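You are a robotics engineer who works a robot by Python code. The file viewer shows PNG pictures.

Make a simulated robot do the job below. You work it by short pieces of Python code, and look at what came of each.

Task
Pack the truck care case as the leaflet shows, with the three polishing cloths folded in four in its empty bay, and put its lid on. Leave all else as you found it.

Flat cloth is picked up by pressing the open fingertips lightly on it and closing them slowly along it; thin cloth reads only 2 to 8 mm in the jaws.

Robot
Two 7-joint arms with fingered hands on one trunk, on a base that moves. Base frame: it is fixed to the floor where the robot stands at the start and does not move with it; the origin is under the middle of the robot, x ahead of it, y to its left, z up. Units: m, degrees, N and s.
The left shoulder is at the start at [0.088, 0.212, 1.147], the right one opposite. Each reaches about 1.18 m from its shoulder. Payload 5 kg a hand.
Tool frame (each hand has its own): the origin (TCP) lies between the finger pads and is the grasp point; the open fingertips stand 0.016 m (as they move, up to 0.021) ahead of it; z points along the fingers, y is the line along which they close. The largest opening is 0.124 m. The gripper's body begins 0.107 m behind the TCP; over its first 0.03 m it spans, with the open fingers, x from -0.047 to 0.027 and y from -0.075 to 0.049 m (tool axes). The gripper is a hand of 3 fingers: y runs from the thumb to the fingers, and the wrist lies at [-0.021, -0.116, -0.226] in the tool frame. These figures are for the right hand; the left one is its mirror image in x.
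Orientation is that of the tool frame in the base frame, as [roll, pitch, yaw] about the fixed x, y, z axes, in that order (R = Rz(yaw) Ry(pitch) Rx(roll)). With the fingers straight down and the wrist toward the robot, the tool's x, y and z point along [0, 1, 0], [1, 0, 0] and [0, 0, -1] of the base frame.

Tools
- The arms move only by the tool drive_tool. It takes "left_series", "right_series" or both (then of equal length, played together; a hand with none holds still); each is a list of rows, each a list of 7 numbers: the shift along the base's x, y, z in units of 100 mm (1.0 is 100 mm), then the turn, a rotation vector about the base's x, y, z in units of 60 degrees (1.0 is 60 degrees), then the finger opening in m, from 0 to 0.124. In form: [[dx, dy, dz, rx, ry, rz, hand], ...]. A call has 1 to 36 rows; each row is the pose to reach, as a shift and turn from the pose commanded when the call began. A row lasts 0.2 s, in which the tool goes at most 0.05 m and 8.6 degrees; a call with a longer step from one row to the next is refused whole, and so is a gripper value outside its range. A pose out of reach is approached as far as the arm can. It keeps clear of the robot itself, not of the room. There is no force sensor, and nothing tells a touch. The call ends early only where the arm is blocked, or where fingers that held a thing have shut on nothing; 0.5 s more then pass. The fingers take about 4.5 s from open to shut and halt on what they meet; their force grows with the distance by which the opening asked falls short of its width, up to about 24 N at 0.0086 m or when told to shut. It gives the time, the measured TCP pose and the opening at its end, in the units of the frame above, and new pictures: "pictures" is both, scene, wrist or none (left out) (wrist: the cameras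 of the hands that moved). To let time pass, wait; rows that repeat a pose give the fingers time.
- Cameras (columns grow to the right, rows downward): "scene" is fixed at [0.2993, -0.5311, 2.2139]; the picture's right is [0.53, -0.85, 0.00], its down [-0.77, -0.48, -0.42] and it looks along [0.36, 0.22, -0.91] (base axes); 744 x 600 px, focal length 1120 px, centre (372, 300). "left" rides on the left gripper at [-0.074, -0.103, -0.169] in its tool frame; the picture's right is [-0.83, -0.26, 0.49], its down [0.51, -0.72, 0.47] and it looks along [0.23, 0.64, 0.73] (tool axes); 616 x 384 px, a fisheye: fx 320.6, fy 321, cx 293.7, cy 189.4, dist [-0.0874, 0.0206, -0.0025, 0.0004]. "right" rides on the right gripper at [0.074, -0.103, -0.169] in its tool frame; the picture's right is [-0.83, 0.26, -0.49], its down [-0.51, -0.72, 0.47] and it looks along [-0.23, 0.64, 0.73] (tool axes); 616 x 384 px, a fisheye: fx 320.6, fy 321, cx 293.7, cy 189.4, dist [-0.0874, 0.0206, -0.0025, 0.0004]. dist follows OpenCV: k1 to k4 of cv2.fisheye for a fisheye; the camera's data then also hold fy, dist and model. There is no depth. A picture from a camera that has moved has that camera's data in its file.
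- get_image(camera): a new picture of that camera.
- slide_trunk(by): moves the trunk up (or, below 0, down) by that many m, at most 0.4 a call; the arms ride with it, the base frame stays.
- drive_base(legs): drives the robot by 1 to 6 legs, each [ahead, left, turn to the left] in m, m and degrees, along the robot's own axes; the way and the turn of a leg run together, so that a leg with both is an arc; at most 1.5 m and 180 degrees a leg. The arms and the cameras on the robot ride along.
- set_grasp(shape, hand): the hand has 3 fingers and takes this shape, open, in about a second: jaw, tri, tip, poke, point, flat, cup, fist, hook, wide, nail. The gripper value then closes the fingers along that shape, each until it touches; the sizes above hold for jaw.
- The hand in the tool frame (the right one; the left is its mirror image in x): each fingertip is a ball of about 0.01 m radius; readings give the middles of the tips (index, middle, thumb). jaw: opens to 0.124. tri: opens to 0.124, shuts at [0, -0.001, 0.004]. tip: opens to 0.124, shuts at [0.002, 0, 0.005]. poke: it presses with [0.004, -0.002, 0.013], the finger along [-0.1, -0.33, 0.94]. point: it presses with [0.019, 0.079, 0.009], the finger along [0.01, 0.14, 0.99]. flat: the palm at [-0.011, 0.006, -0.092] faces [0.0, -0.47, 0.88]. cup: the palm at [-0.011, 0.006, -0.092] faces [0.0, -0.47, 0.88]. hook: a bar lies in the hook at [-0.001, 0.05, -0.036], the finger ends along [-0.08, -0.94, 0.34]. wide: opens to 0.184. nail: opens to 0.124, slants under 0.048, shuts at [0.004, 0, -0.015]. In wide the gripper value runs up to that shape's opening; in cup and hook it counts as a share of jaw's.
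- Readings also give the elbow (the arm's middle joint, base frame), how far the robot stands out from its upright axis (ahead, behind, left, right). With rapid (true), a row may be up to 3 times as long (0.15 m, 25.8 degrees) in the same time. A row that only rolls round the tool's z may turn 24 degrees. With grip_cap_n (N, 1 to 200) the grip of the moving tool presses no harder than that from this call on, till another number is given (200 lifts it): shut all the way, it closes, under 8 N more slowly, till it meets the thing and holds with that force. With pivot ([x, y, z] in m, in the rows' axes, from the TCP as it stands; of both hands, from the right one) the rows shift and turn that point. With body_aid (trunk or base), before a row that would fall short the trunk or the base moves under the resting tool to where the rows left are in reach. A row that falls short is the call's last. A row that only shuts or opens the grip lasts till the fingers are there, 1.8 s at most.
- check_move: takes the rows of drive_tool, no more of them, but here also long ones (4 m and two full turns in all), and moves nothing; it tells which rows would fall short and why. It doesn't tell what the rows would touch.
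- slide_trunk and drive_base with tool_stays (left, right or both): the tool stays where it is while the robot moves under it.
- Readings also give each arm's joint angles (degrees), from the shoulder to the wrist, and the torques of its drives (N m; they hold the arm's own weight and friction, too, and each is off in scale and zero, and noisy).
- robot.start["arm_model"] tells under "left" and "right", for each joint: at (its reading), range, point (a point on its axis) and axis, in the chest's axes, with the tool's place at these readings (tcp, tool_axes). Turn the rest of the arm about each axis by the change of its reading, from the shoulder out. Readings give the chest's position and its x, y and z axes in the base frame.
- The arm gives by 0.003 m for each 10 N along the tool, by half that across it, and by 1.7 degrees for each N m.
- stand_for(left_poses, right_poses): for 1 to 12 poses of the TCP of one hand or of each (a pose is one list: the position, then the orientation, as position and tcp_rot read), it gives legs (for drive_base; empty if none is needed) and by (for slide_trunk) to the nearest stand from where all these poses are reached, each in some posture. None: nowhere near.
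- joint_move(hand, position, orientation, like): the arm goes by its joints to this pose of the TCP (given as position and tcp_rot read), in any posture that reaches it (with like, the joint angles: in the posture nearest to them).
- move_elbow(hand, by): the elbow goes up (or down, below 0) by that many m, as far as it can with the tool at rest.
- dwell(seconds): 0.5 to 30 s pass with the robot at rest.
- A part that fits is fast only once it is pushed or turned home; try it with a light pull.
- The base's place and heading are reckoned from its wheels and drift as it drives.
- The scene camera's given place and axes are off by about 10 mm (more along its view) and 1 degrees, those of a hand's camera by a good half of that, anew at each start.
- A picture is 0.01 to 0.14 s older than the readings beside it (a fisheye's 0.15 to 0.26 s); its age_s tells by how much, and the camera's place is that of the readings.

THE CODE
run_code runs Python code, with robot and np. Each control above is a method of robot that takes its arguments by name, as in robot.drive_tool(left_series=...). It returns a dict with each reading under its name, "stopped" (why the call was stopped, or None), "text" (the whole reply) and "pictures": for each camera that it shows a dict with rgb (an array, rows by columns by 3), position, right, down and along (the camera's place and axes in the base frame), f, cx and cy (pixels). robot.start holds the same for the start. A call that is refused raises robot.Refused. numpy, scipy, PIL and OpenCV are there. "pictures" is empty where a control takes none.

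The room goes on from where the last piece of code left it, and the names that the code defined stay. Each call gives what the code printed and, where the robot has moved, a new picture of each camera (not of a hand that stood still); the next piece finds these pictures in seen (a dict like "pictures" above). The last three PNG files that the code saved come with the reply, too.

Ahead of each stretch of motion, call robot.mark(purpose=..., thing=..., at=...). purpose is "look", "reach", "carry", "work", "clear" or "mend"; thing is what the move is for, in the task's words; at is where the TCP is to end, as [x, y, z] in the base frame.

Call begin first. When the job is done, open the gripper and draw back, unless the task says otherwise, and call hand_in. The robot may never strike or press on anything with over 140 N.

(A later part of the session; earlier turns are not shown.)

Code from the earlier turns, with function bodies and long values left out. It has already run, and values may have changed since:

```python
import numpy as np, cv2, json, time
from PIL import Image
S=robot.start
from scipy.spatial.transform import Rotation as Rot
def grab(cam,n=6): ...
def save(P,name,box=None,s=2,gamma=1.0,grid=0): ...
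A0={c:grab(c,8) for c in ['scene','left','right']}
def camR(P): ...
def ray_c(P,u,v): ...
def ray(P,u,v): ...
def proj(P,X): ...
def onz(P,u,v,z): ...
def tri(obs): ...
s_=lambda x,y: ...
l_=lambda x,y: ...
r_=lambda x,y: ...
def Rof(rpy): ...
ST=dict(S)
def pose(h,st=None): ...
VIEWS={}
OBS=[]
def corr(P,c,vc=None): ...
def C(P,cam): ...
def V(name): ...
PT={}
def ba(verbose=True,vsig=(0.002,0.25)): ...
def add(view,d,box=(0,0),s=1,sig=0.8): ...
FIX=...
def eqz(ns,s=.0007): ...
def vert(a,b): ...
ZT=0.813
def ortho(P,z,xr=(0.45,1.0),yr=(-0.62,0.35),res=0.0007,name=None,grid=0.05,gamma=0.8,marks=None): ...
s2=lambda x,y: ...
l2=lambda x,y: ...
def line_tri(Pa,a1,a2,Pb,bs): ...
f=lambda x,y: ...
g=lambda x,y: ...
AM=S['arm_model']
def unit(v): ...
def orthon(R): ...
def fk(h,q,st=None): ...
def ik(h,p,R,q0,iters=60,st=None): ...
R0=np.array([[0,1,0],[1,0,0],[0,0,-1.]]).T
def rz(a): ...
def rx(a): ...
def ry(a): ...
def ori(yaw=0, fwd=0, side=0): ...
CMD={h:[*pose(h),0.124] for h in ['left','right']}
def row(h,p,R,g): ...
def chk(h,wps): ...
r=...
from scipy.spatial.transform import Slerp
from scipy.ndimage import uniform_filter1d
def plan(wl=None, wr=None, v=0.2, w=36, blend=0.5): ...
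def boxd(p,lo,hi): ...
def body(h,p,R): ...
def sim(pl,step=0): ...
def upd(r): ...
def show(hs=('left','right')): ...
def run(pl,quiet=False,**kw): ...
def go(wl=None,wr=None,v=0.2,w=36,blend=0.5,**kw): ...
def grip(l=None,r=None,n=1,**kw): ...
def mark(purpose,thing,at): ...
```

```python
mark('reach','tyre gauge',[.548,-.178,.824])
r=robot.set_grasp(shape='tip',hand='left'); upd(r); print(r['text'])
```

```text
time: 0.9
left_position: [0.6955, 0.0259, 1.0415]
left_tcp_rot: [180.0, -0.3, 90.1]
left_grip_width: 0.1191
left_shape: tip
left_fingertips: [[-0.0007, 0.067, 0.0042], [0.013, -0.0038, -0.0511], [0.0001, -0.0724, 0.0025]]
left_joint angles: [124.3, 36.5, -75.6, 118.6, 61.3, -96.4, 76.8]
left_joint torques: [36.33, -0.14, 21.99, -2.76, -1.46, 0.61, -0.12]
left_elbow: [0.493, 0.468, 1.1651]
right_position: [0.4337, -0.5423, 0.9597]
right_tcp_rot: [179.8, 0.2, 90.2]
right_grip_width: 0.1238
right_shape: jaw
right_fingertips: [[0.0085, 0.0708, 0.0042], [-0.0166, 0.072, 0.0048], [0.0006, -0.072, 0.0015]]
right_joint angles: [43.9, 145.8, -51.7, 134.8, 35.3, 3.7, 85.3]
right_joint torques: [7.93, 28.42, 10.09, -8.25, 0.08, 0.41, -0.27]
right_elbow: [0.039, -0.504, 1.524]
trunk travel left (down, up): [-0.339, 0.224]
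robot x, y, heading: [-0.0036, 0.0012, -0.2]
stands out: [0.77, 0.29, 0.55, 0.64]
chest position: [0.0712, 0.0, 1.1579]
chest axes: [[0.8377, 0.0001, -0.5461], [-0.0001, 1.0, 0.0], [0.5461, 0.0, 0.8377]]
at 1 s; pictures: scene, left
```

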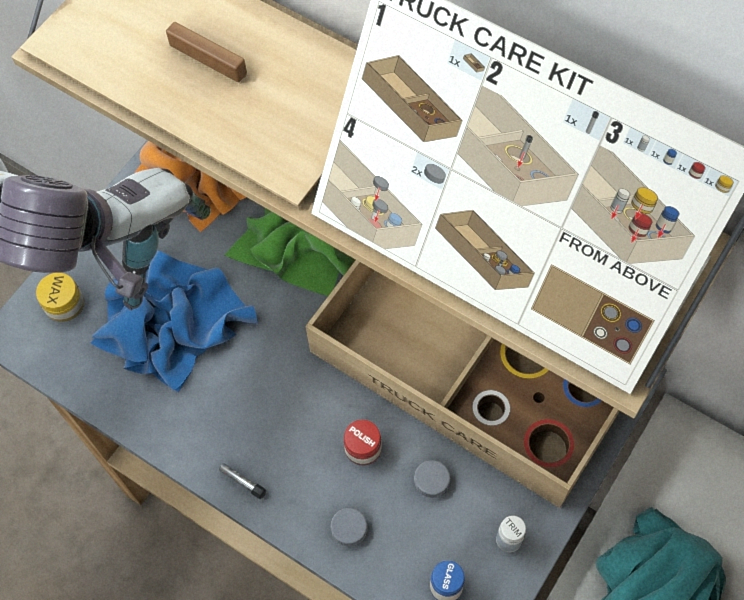

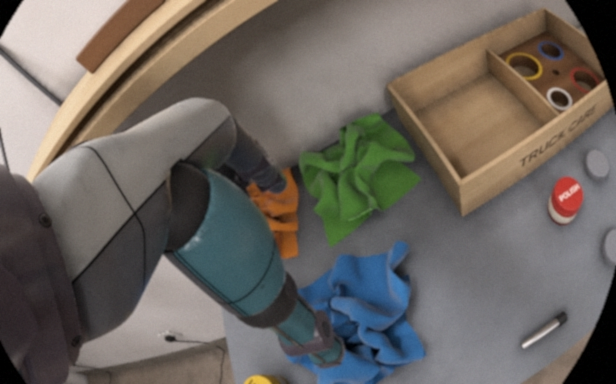

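```python
CMD['left'][2]=0.119
Rg=ori(0,0,38); pg=np.array([.548,-.167,.826])
pre=pg-0.05*Rg[:,2]
pl=plan([(pre,Rg,.04,.2,2.6)]); sim(pl); run(pl)
def snap(name,cam,n=4):
    P=grab(cam,n); VIEWS[name]=(cam,P,dict(ST)); return P
def tips(h):
    p,R=pose(h); return np.array(ST[h+'_fingertips'])@R.T+p
def draw(P,pts,col=(255,0,0)):
    im=P['rgb'].copy()
    return im
def ann(P,name,pts=(),box=None,s=2.5,gamma=.8,grid=0,lines=()):
    save(P,name,box,s,gamma,grid); im=np.array(Image.open(name)); o=np.array(box[:2]) if box else np.zeros(2)
    for X in pts:
        u=(proj(P,X)-o+.5)*s; cv2.drawMarker(im,(int(u[0]),int(u[1])),(255,0,0),0,9,1)
    for L in lines:
        u=(proj(P,np.array(L))-o+.5)*s; cv2.polylines(im,[np.round(u*16).astype(np.int32)],False,(0,255,0),1,cv2.LINE_AA,4)
    Image.fromarray(im).save(name)
snap('l1','left'); snap('s1','scene')
print(ST['left_fingertips'],tips('left'))
ann(V('l1'),'a.png',list(tips('left'))+list(PT.values()))
ann(V('s1'),'b.png',list(tips('left'))+list(PT.values()),box=(100,300,450,600),s=3.5)
```

```text
left 16 rows; clear shelf 0.022 case 0.125 table 0.089; ik err 0.0000; max dq 4 [ 133.  -12. -108.  101.   71. -113.   97.]
t 4.6 chest [0.0711, -0.0002, 1.158]
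left pos [ 0.5478 -0.198   0.8651] dev mm [-0.2 -0.2 -0.3] deg [ 0.   0.1 -0.1] grip 0.0395 q [131.0, -11.4, -106.8, 101.2, 68.9, -115.1, 96.1] elbow [0.547, 0.0829, 1.2] tau [31.65, 4.59, 19.7, -4.05, -0.84, -0.62, -0.3]
[[-0.0004, 0.0295, 0.0054], [0.0137, -0.0043, -0.0571], [0.0002, -0.0294, 0.0042]] [[ 0.5773 -0.1951  0.8606]
 [ 0.5435 -0.2223  0.9185]
 [ 0.5184 -0.1952  0.862 ]]
at 5 s; pictures: scene, left, a.png, b.png
```

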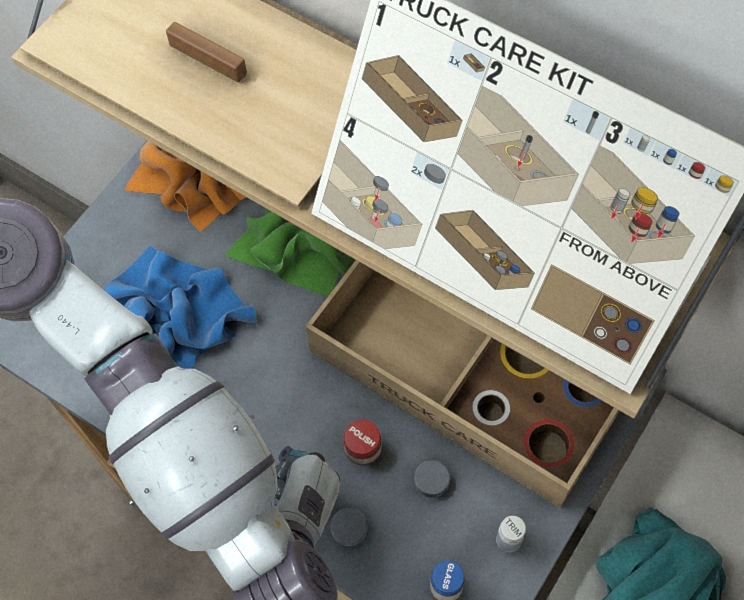

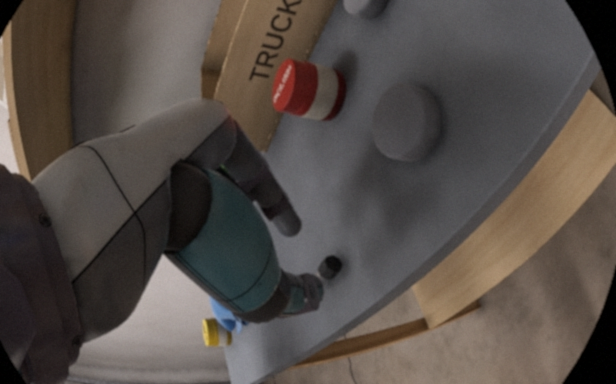

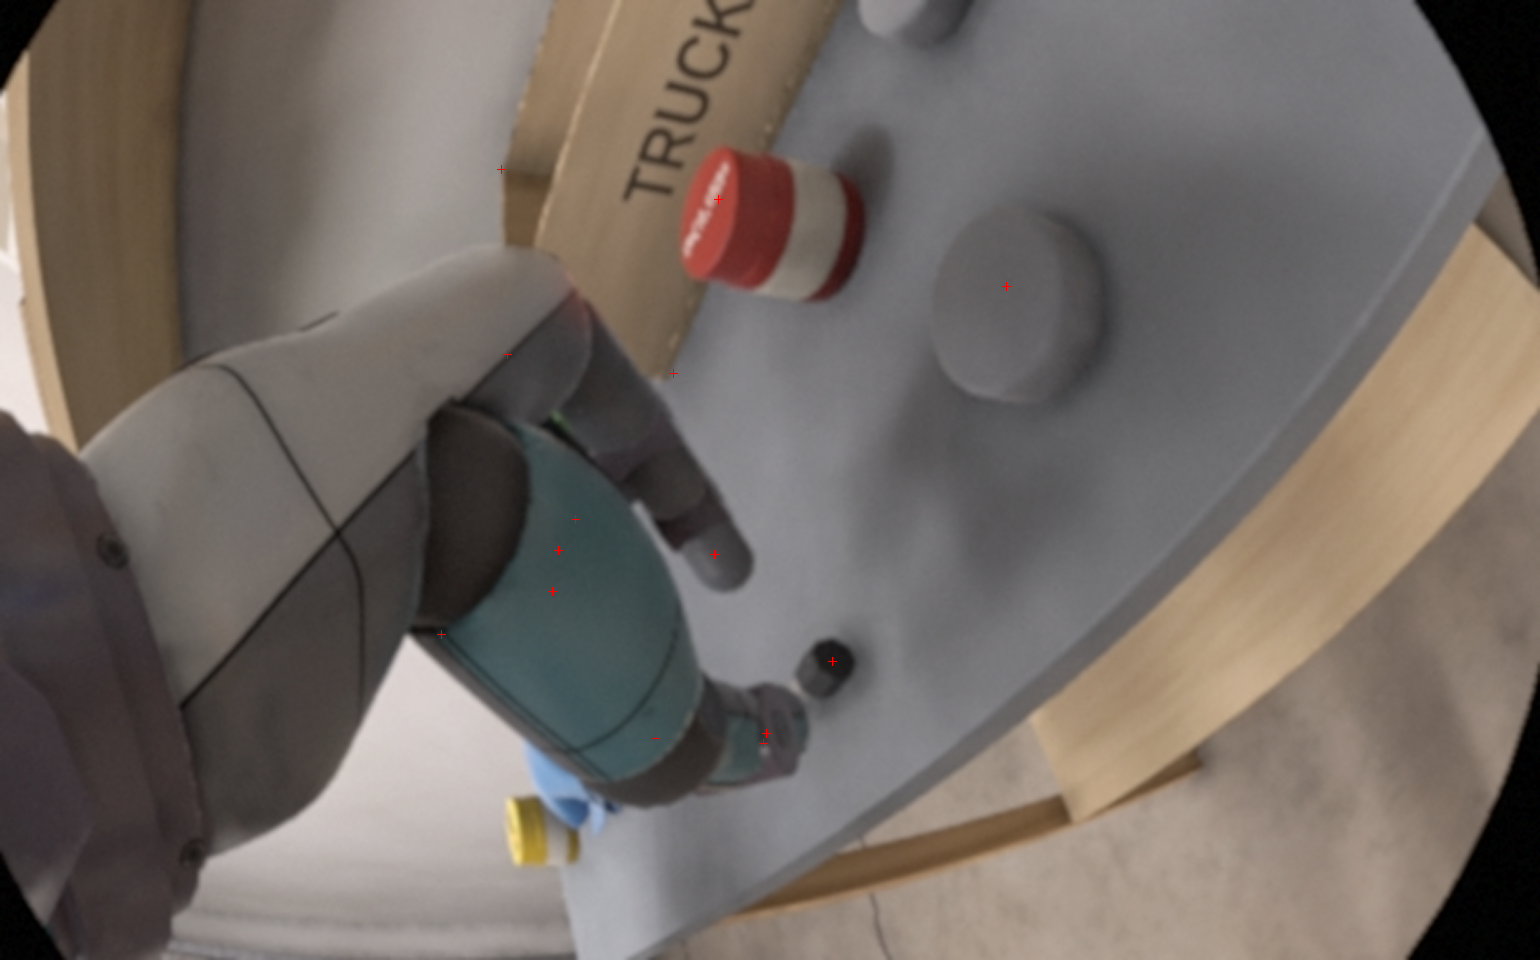

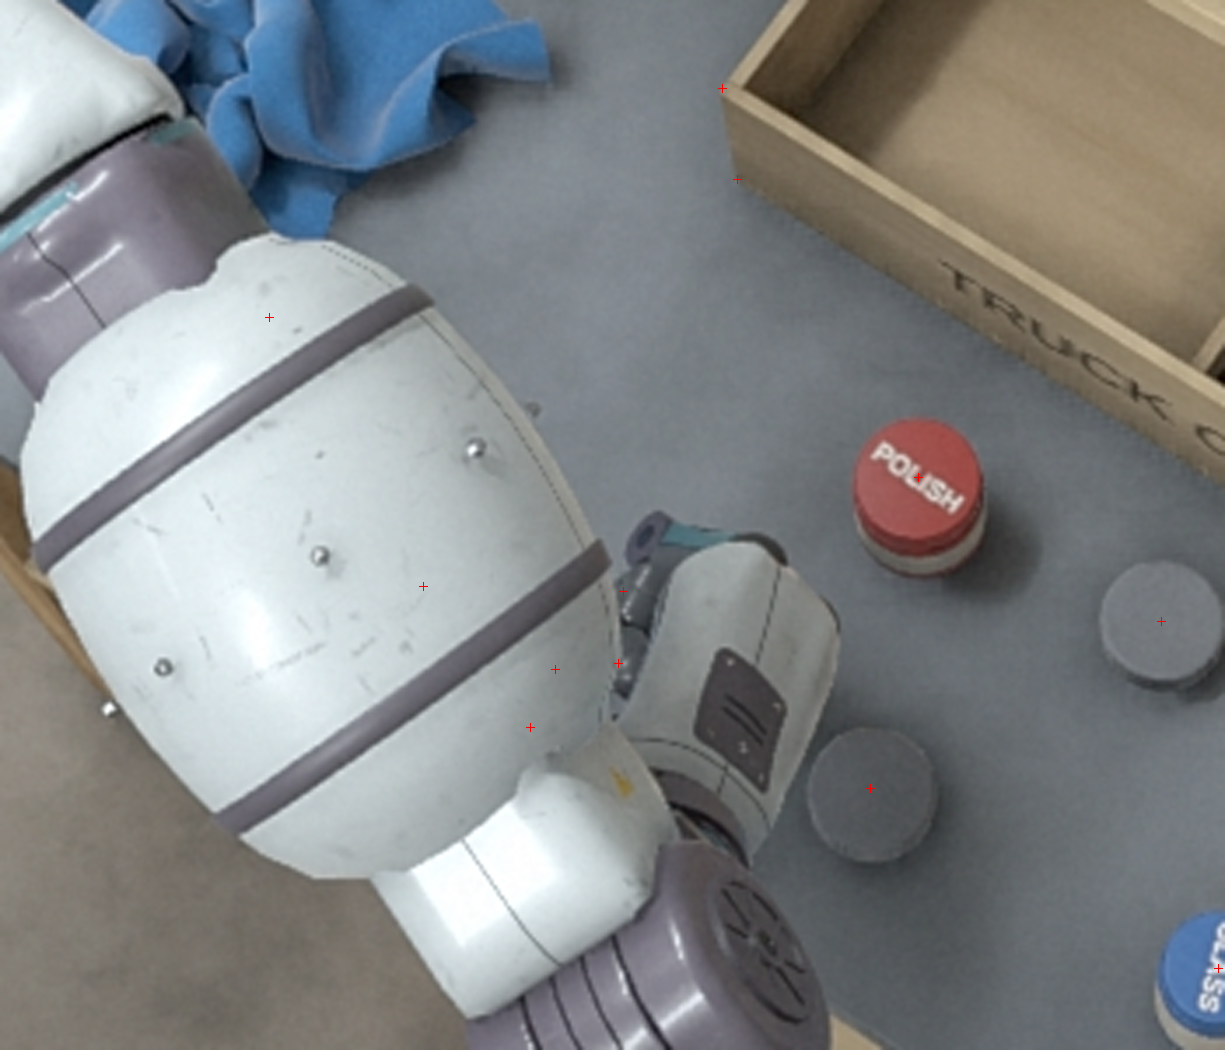

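```python
add('l1',{'polish':(708,213),'pad2':(996,304),'cFLb':(665,380),'cBLt':(503,172)},s=2.5,sig=1.0)
add('l1',{'ghead':(826,669)},s=2.5,sig=1.5)
FIX.append(('l1',tips('left')[0],722/2.5-.5,561/2.5-.5,1.0))
OBS[:]=[o for o in OBS if o[1]!='blueB']; PT.pop('blueB',None)
ba()
Pc=C(VIEWS['l1'][1],'left'); print('head by this view',onz(Pc,826/2.5-.5,669/2.5-.5,PT['ghead'][2]))
save(V('l1'),'a.png',box=(250,190,390,330),s=8,gamma=.6,grid=10)
```

```text
cost 21.515707628832526
scene [  1.8952  -0.7422 -11.6854] [ 0.7839 -0.898   0.4823]
left [-5.1066 -1.2025 -4.3179] [ 0.0057  0.0908 -0.5271]
right [-1.6161 -4.4501 -0.186 ] [-0.0637  0.3679  0.0617]
l0 [-1.1736  0.2505  0.248 ] [-0.0671 -0.0166  0.0015]
r0 [ 0.2649  1.7054 -0.2704] [ 0.0057  0.0022 -0.0453]
l1 [ 0.4579 -1.3612 -0.1547] [-0.0715 -0.0312  0.0404]
blue [ 0.883  -0.4727  0.8504] [('l0', [0.1, 0.0]), ('r0', [0.1, -0.2])]
blueA [ 0.606  -0.0066  0.8212] [('s0', [-1.3, -0.9]), ('l0', [0.4, 0.5]), ('r0', [1.6, 0.3])]
cBLt [ 0.9489 -0.1353  0.9022] [('l0', [0.2, -0.2]), ('l1', [-0.7, 0.6])]
cBRt [ 0.9334 -0.5254  0.9022] [('l0', [-0.3, -0.3]), ('r0', [0.1, 0.8])]
cFLb [ 0.7485 -0.1274  0.8177] [('s0', [0.4, -0.1]), ('l0', [-0.1, -0.9]), ('r0', [-1.2, -0.1]), ('l1', [0.7, -0.1])]
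cFLt [ 0.7487 -0.1275  0.9023] [('s0', [0.4, 0.3]), ('l0', [-0.3, 0.8])]
cFRb [ 0.7334 -0.5183  0.8177] [('s0', [-0.7, -0.0]), ('r0', [-0.1, -0.5])]
cFRt [ 0.7333 -0.5177  0.9022] [('s0', [-0.3, -0.4]), ('r0', [1.4, 0.6])]
ghead [ 0.5481 -0.1794  0.8257] [('s0', [0.8, 0.3]), ('l0', [-0.4, 1.0]), ('r0', [1.2, 0.3]), ('l1', [-0.4, 0.2])]
glass [ 0.5696 -0.4442  0.88  ] [('s0', [0.3, 0.2]), ('r0', [-0.3, -0.2])]
greenA [0.8086 0.0573 0.8181] [('s0', [0.4, 0.2]), ('l0', [-0.2, 0.1])]
gtip [ 0.5486 -0.1195  0.825 ] [('s0', [-0.1, 0.1]), ('l0', [-0.0, -0.2]), ('r0', [-0.1, -0.0])]
hole [ 0.8379 -0.4267  0.8505] [('s0', [0.1, -0.1]), ('l0', [0.0, 0.2])]
orangeA [0.8226 0.1109 0.8174] [('s0', [-0.6, -0.1]), ('l0', [0.2, -0.2])]
pad1 [ 0.6774 -0.36    0.8322] [('s0', [-0.1, 0.5]), ('l0', [-0.5, -0.3]), ('r0', [-0.1, -0.1])]
pad2 [ 0.5694 -0.302   0.8322] [('s0', [-0.1, -0.0]), ('r0', [-0.1, 0.1]), ('l1', [-0.1, -0.2])]
polish [ 0.669  -0.2609  0.8645] [('s0', [-0.1, -0.4]), ('l0', [0.3, -0.0]), ('r0', [-0.5, -0.1]), ('l1', [0.3, -0.4])]
red [ 0.7904 -0.4669  0.8505] [('s0', [0.2, -0.2]), ('l0', [0.1, 0.4])]
trim [ 0.6608 -0.4822  0.8804] [('s0', [0.5, 0.4]), ('r0', [-0.5, -0.4])]
white [ 0.7936 -0.3806  0.8504] [('s0', [0.0, -0.0]), ('l0', [0.0, 0.1])]
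yellow [ 0.8858 -0.3854  0.8503] [('l0', [0.2, -0.4]), ('r0', [-0.3, -0.1])]
fix s0 [-1.9293  2.4868]
fix s0 [-0.8836 -1.9132]
fix l0 [2.8143 1.1173]
fix l0 [2.81   1.9828]
fix l0 [-1.4682  1.861 ]
fix r0 [ 0.1966 -0.9219]
fix r0 [-0.0288  0.1895]
fix r0 [2.1885 0.3694]
fix l1 [-1.058  -0.6458]
head by this view [ 0.5477 -0.1782  0.8257]
at 5 s; pictures: a.png
```

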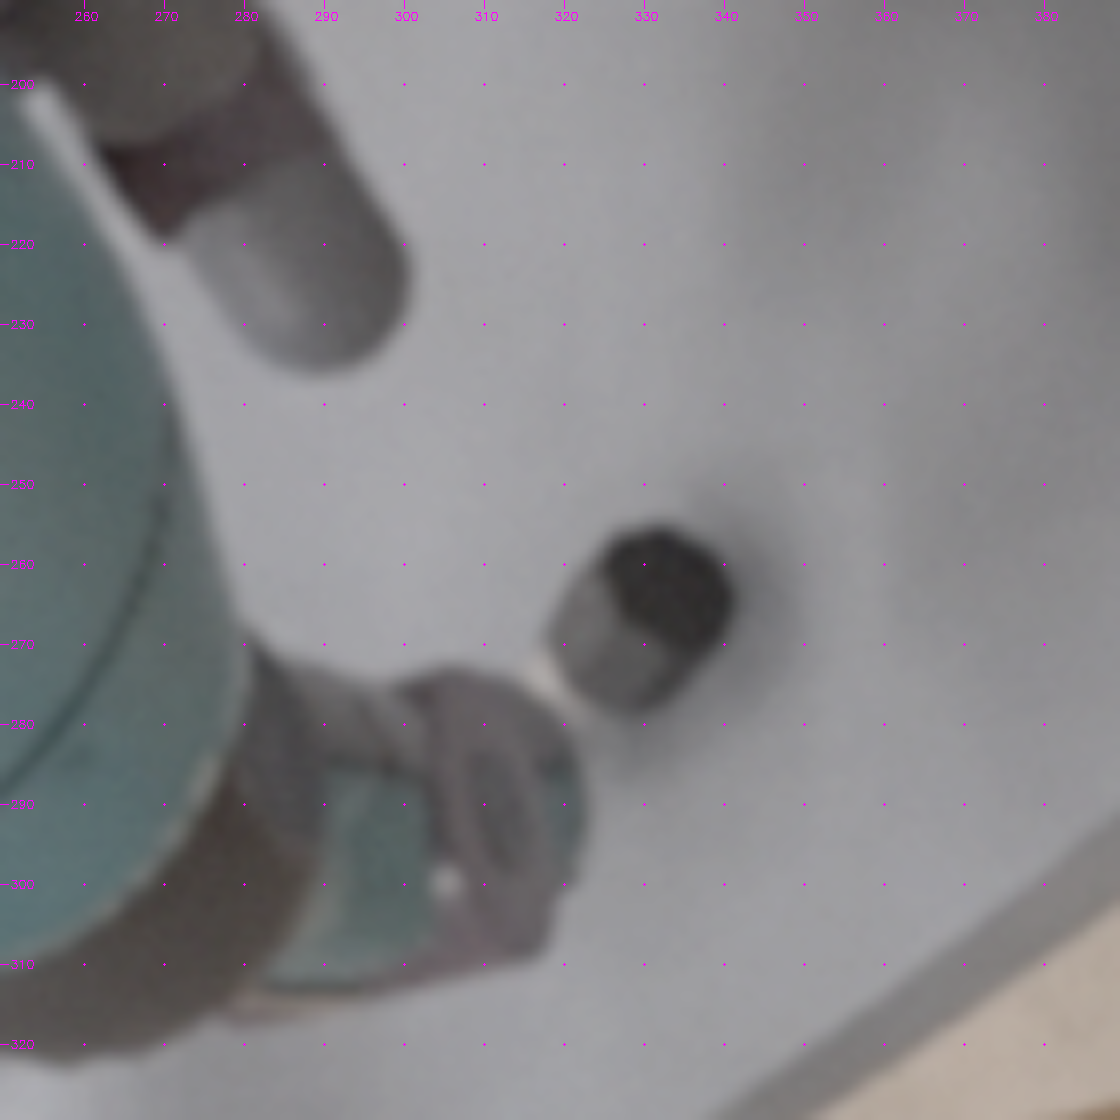

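```python
ZT=0.8165
mark('reach','tyre gauge',[.548,-.165,.829])
go([([.548,-.165,.829],None,.028,.06)])
snap('l2','left'); print(tips('left'))
ann(V('l2'),'a.png',list(tips('left'))+list(PT.values()),box=(200,140,400,340),s=6,gamma=.6)
```

```text
t 6.5 chest [0.07, -0.0003, 1.1576]
left pos [ 0.5492 -0.1682  0.836 ] dev mm [ 1.2 -3.2  7. ] deg [ 0.  -0.9 -0.3] grip 0.0288 q [128.2, -8.4, -108.7, 104.7, 65.0, -115.5, 97.9] elbow [0.5547, 0.1079, 1.1761] tau [26.77, 3.97, 14.42, -0.22, 1.28, 0.89, -0.22]
[[ 0.5715 -0.1674  0.832 ]
 [ 0.5447 -0.1942  0.8905]
 [ 0.5293 -0.1656  0.8333]]
at 7 s; pictures: scene, left, a.png
```

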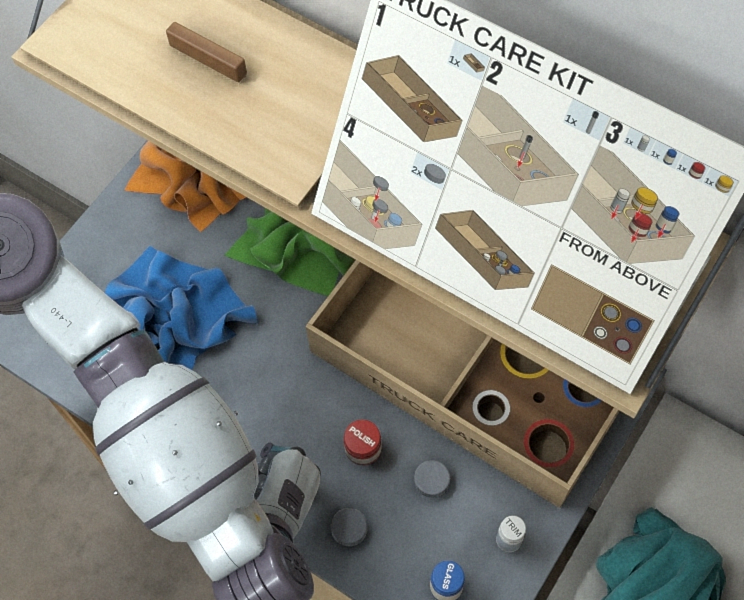

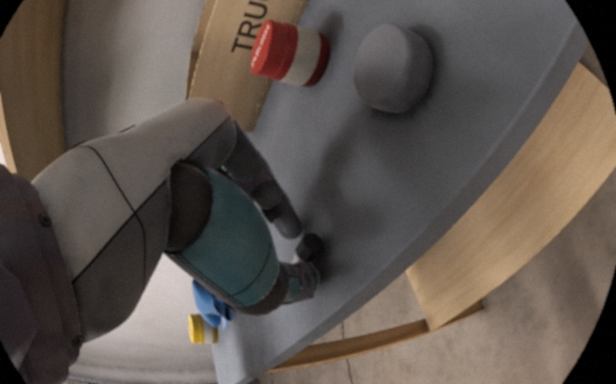

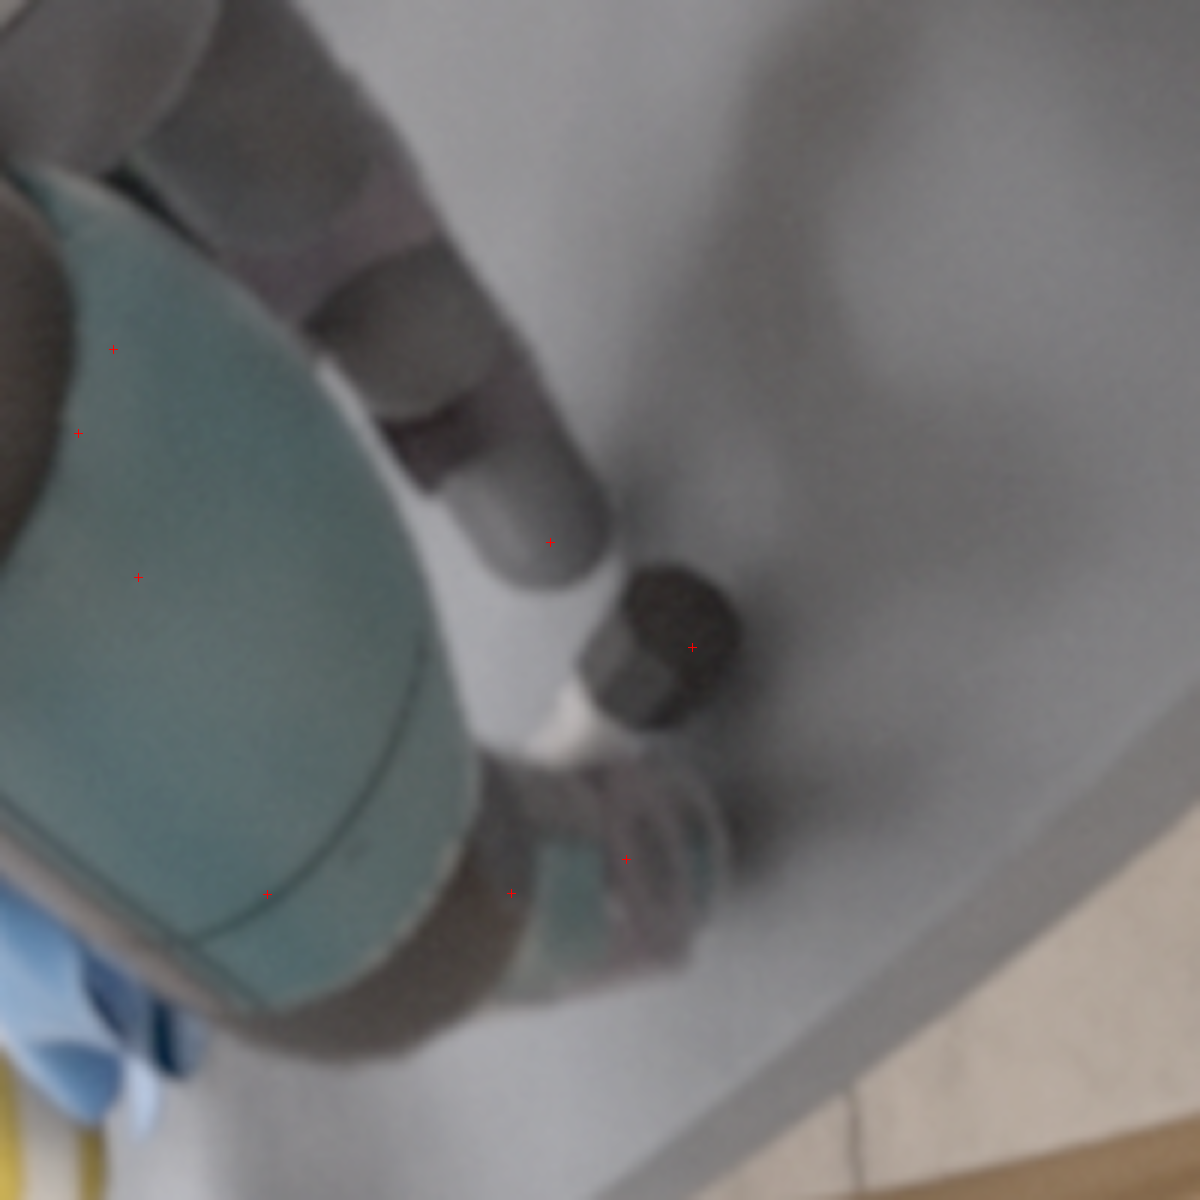

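```python
go([([.5485,-.166,.8358],None,.024,.03)],blend=.2,quiet=True)
grip(l=0.0,grip_cap_n=14)
snap('l3','left'); print(tips('left'))
ann(V('l3'),'a.png',list(tips('left')),box=(200,140,400,340),s=6,gamma=.6)
```

```text
t 10.0 chest [0.0709, 0.0001, 1.1577]
left pos [ 0.5491 -0.1665  0.8384] dev mm [ 0.6 -0.5  2.6] deg [ 0.  -0.2 -0. ] grip 0.0046 q [128.2, -8.1, -108.3, 104.8, 65.6, -115.6, 97.5] elbow [0.5561, 0.1099, 1.177] tau [29.51, 0.3, 18.57, -0.83, 0.01, 0.22, -0.31]
[[ 0.5603 -0.165   0.8326]
 [ 0.5438 -0.1965  0.8964]
 [ 0.5389 -0.1644  0.8383]]
at 10 s; pictures: scene, left, a.png
```

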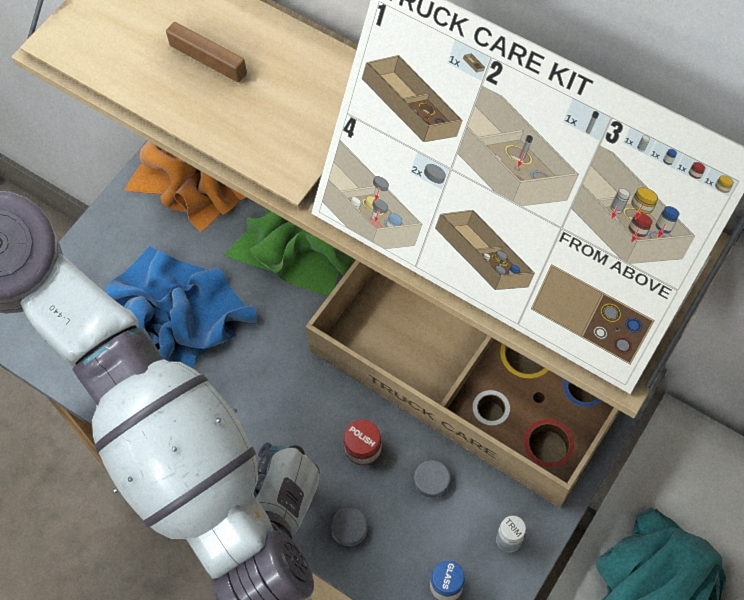

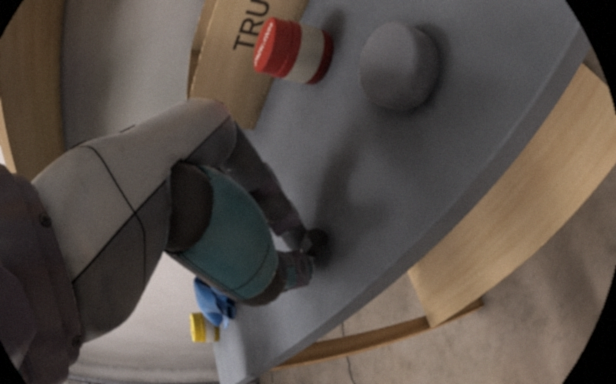

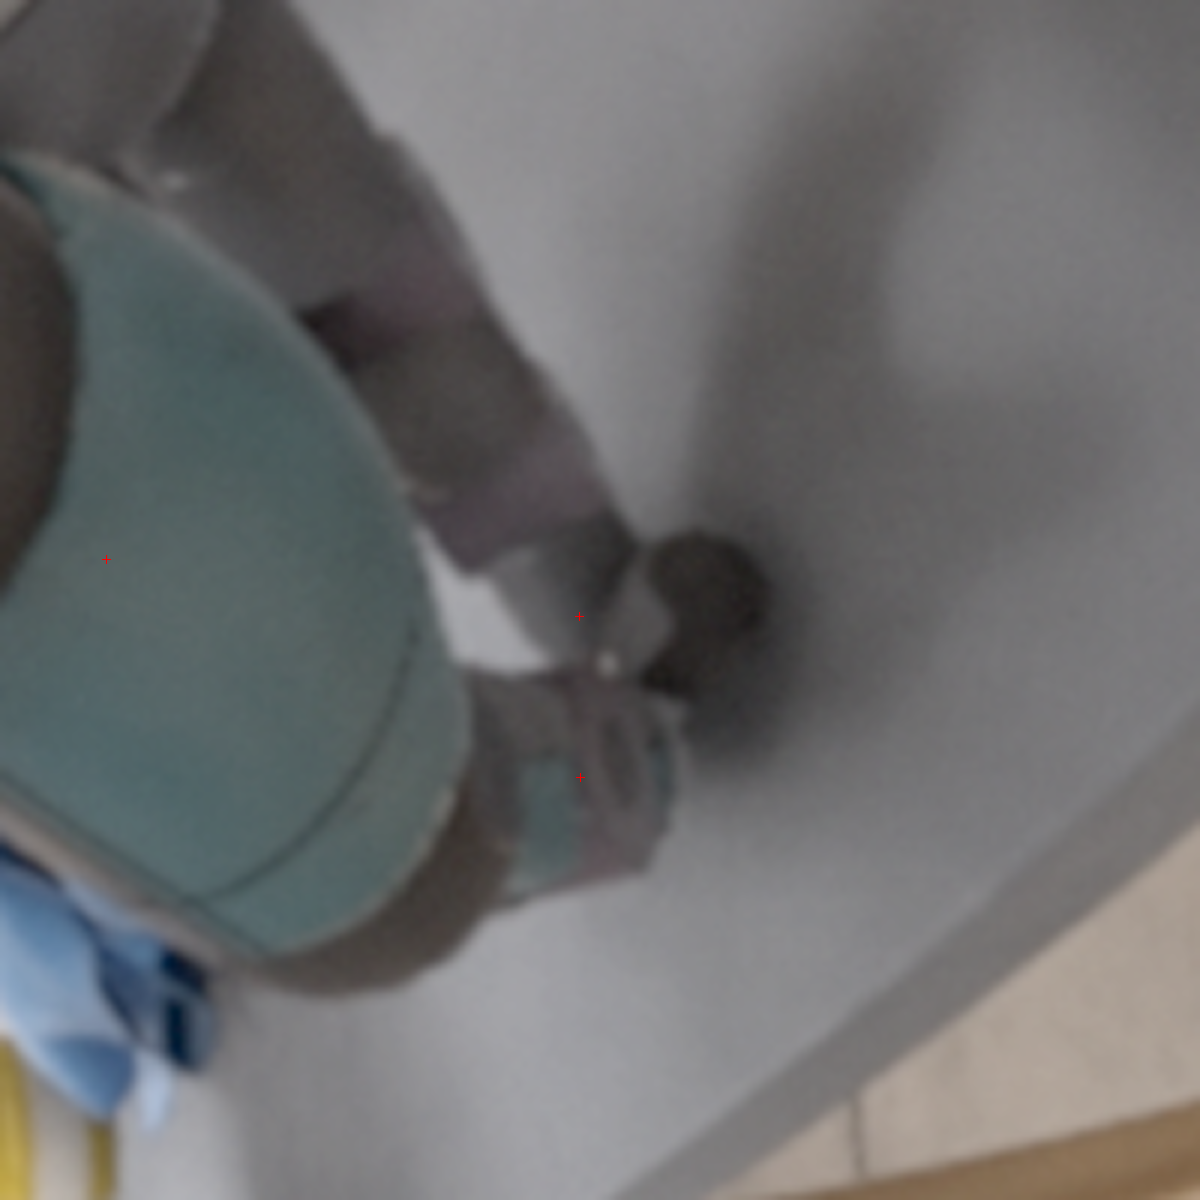

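```python
snap('r3','right'); snap('s3','scene')
ann(V('r3'),'a.png',list(tips('left')),box=(0,0,300,220),s=4.5,gamma=.7)
print(ST['left_fingertips'])
save(A0['right'],'b.png',box=(240,110,400,384),s=4.5,gamma=.6)
```

```text
[[-0.0024, 0.0112, 0.0055], [0.0121, -0.0051, -0.0642], [0.0016, -0.0102, 0.0014]]
at 10 s; pictures: a.png, b.png
```

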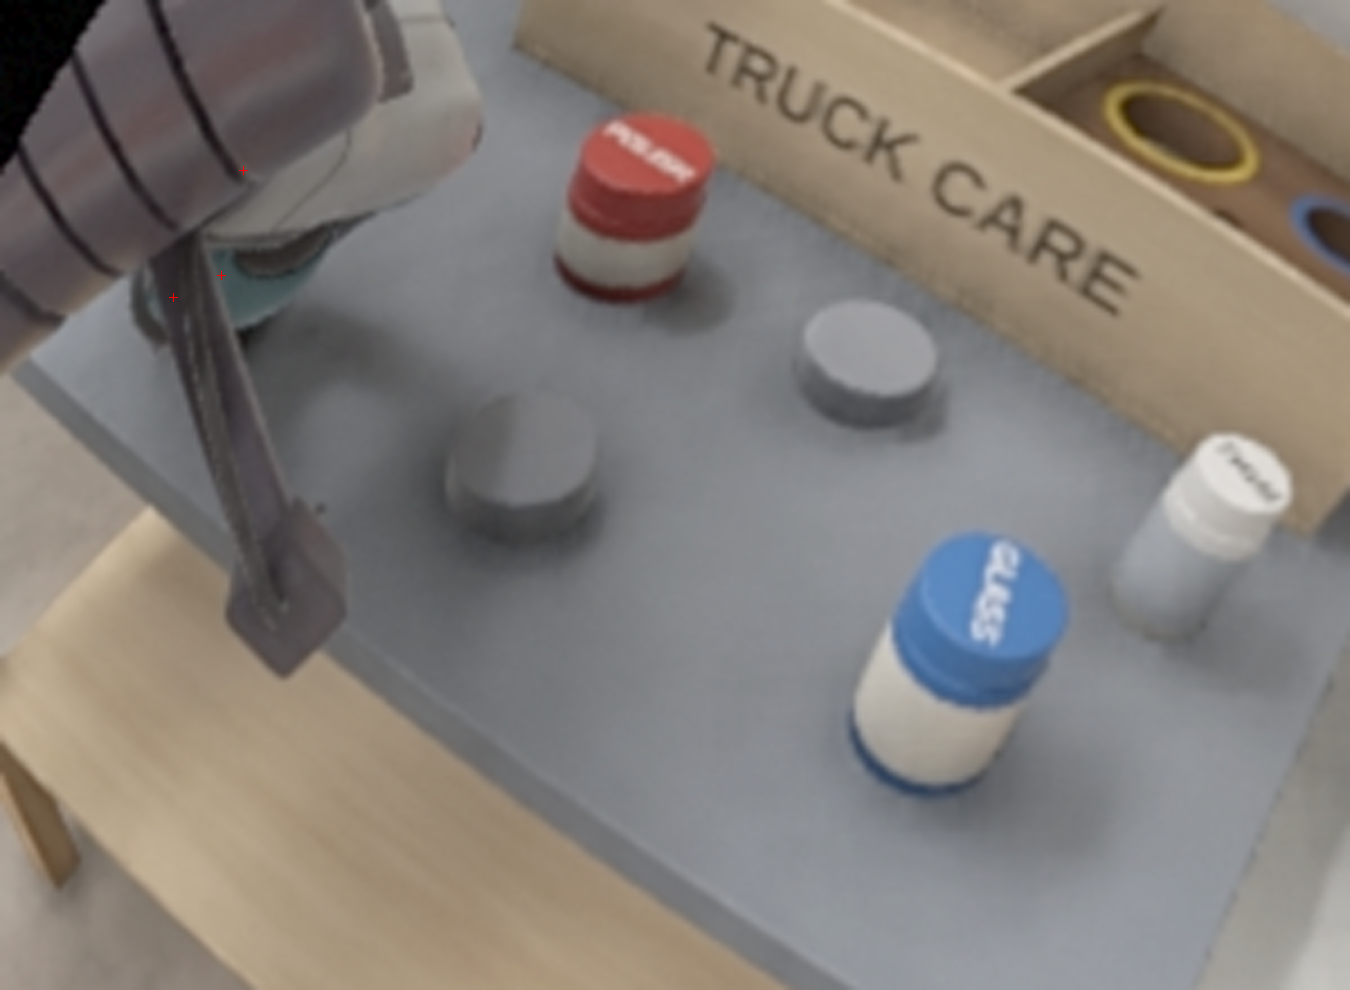

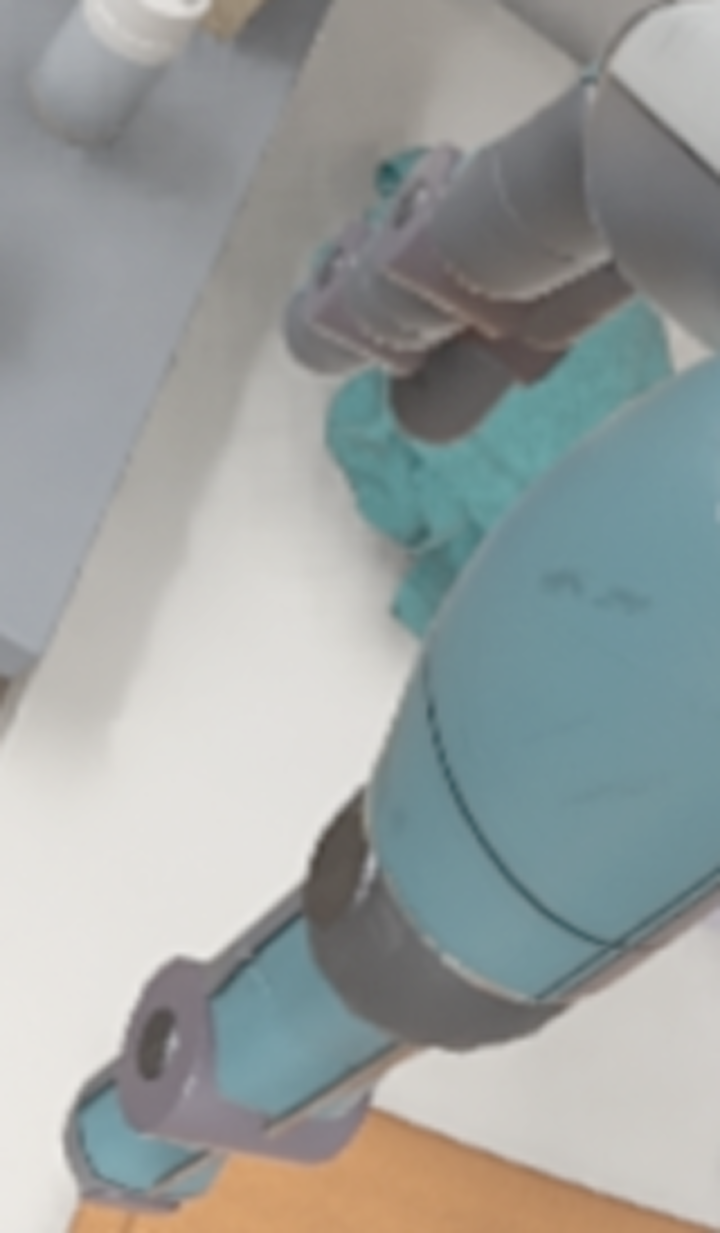

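```python
mark('mend','tyre gauge',[.549,-.166,.834])
grip(l=0.021,quiet=True)
go([([.549,-.166,.8335],None,.021,.03)],blend=.2)
snap('l4','left'); print(tips('left'),ST['left_fingertips'])
ann(V('l4'),'a.png',list(tips('left')),box=(200,140,400,340),s=6,gamma=.6)
```

```text
t 12.4 chest [0.0708, 0.0002, 1.1577]
left pos [ 0.5491 -0.1668  0.8363] dev mm [ 0.1 -0.8  2.8] deg [-0.  -0.2 -0.1] grip 0.0197 q [128.1, -8.2, -108.4, 104.7, 65.5, -115.5, 97.6] elbow [0.556, 0.1099, 1.176] tau [31.03, 1.43, 17.92, -1.0, -0.42, 0.14, -0.22]
[[ 0.5652 -0.1673  0.8326]
 [ 0.5437 -0.1986  0.8968]
 [ 0.5381 -0.1671  0.8349]] [[-0.0027, 0.0161, 0.0027], [0.0122, -0.0052, -0.0673], [-0.0011, -0.011, 0.0009]]
at 12 s; pictures: scene, left, a.png
```

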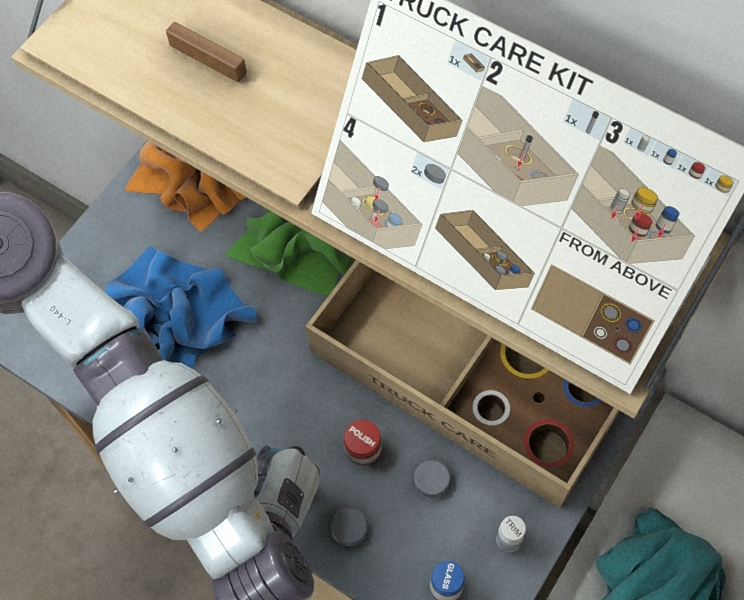

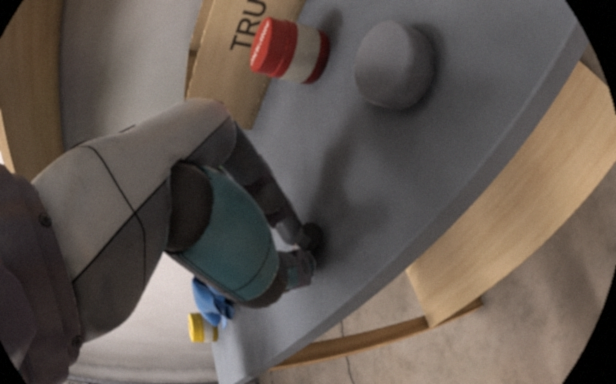

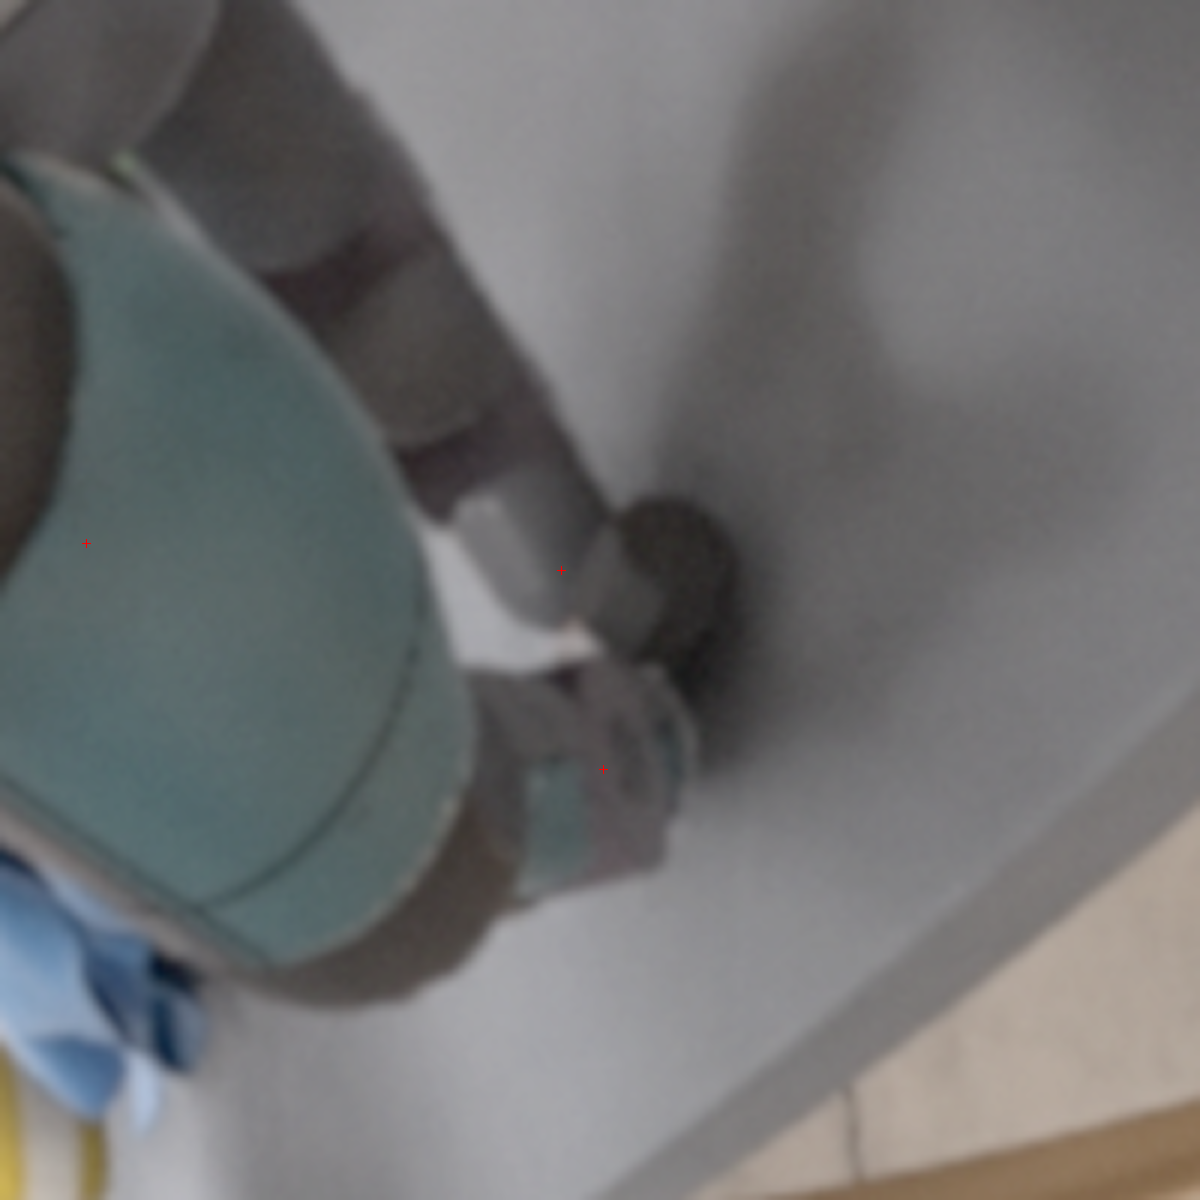

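```python
grip(l=0.0,grip_cap_n=5)
snap('l5','left'); print(tips('left'),ST['left_fingertips'])
ann(V('l5'),'a.png',list(tips('left')),box=(200,140,400,340),s=6,gamma=.6)
```

```text
t 13.1 chest [0.0706, 0.0002, 1.1577]
left pos [ 0.5487 -0.1671  0.8366] dev mm [-0.3 -1.1  3.1] deg [-0.  -0.2 -0.1] grip 0.0151 q [128.1, -8.2, -108.4, 104.7, 65.5, -115.5, 97.6] elbow [0.556, 0.1099, 1.176] tau [30.8, 2.82, 18.76, -0.52, -0.73, 0.09, -0.23]
[[ 0.5647 -0.1676  0.8312]
 [ 0.5461 -0.2002  0.8981]
 [ 0.5363 -0.1665  0.834 ]] [[-0.0037, 0.016, 0.004], [0.0118, -0.0024, -0.0688], [-0.0011, -0.0124, 0.0024]]
at 13 s; pictures: scene, left, a.png
```

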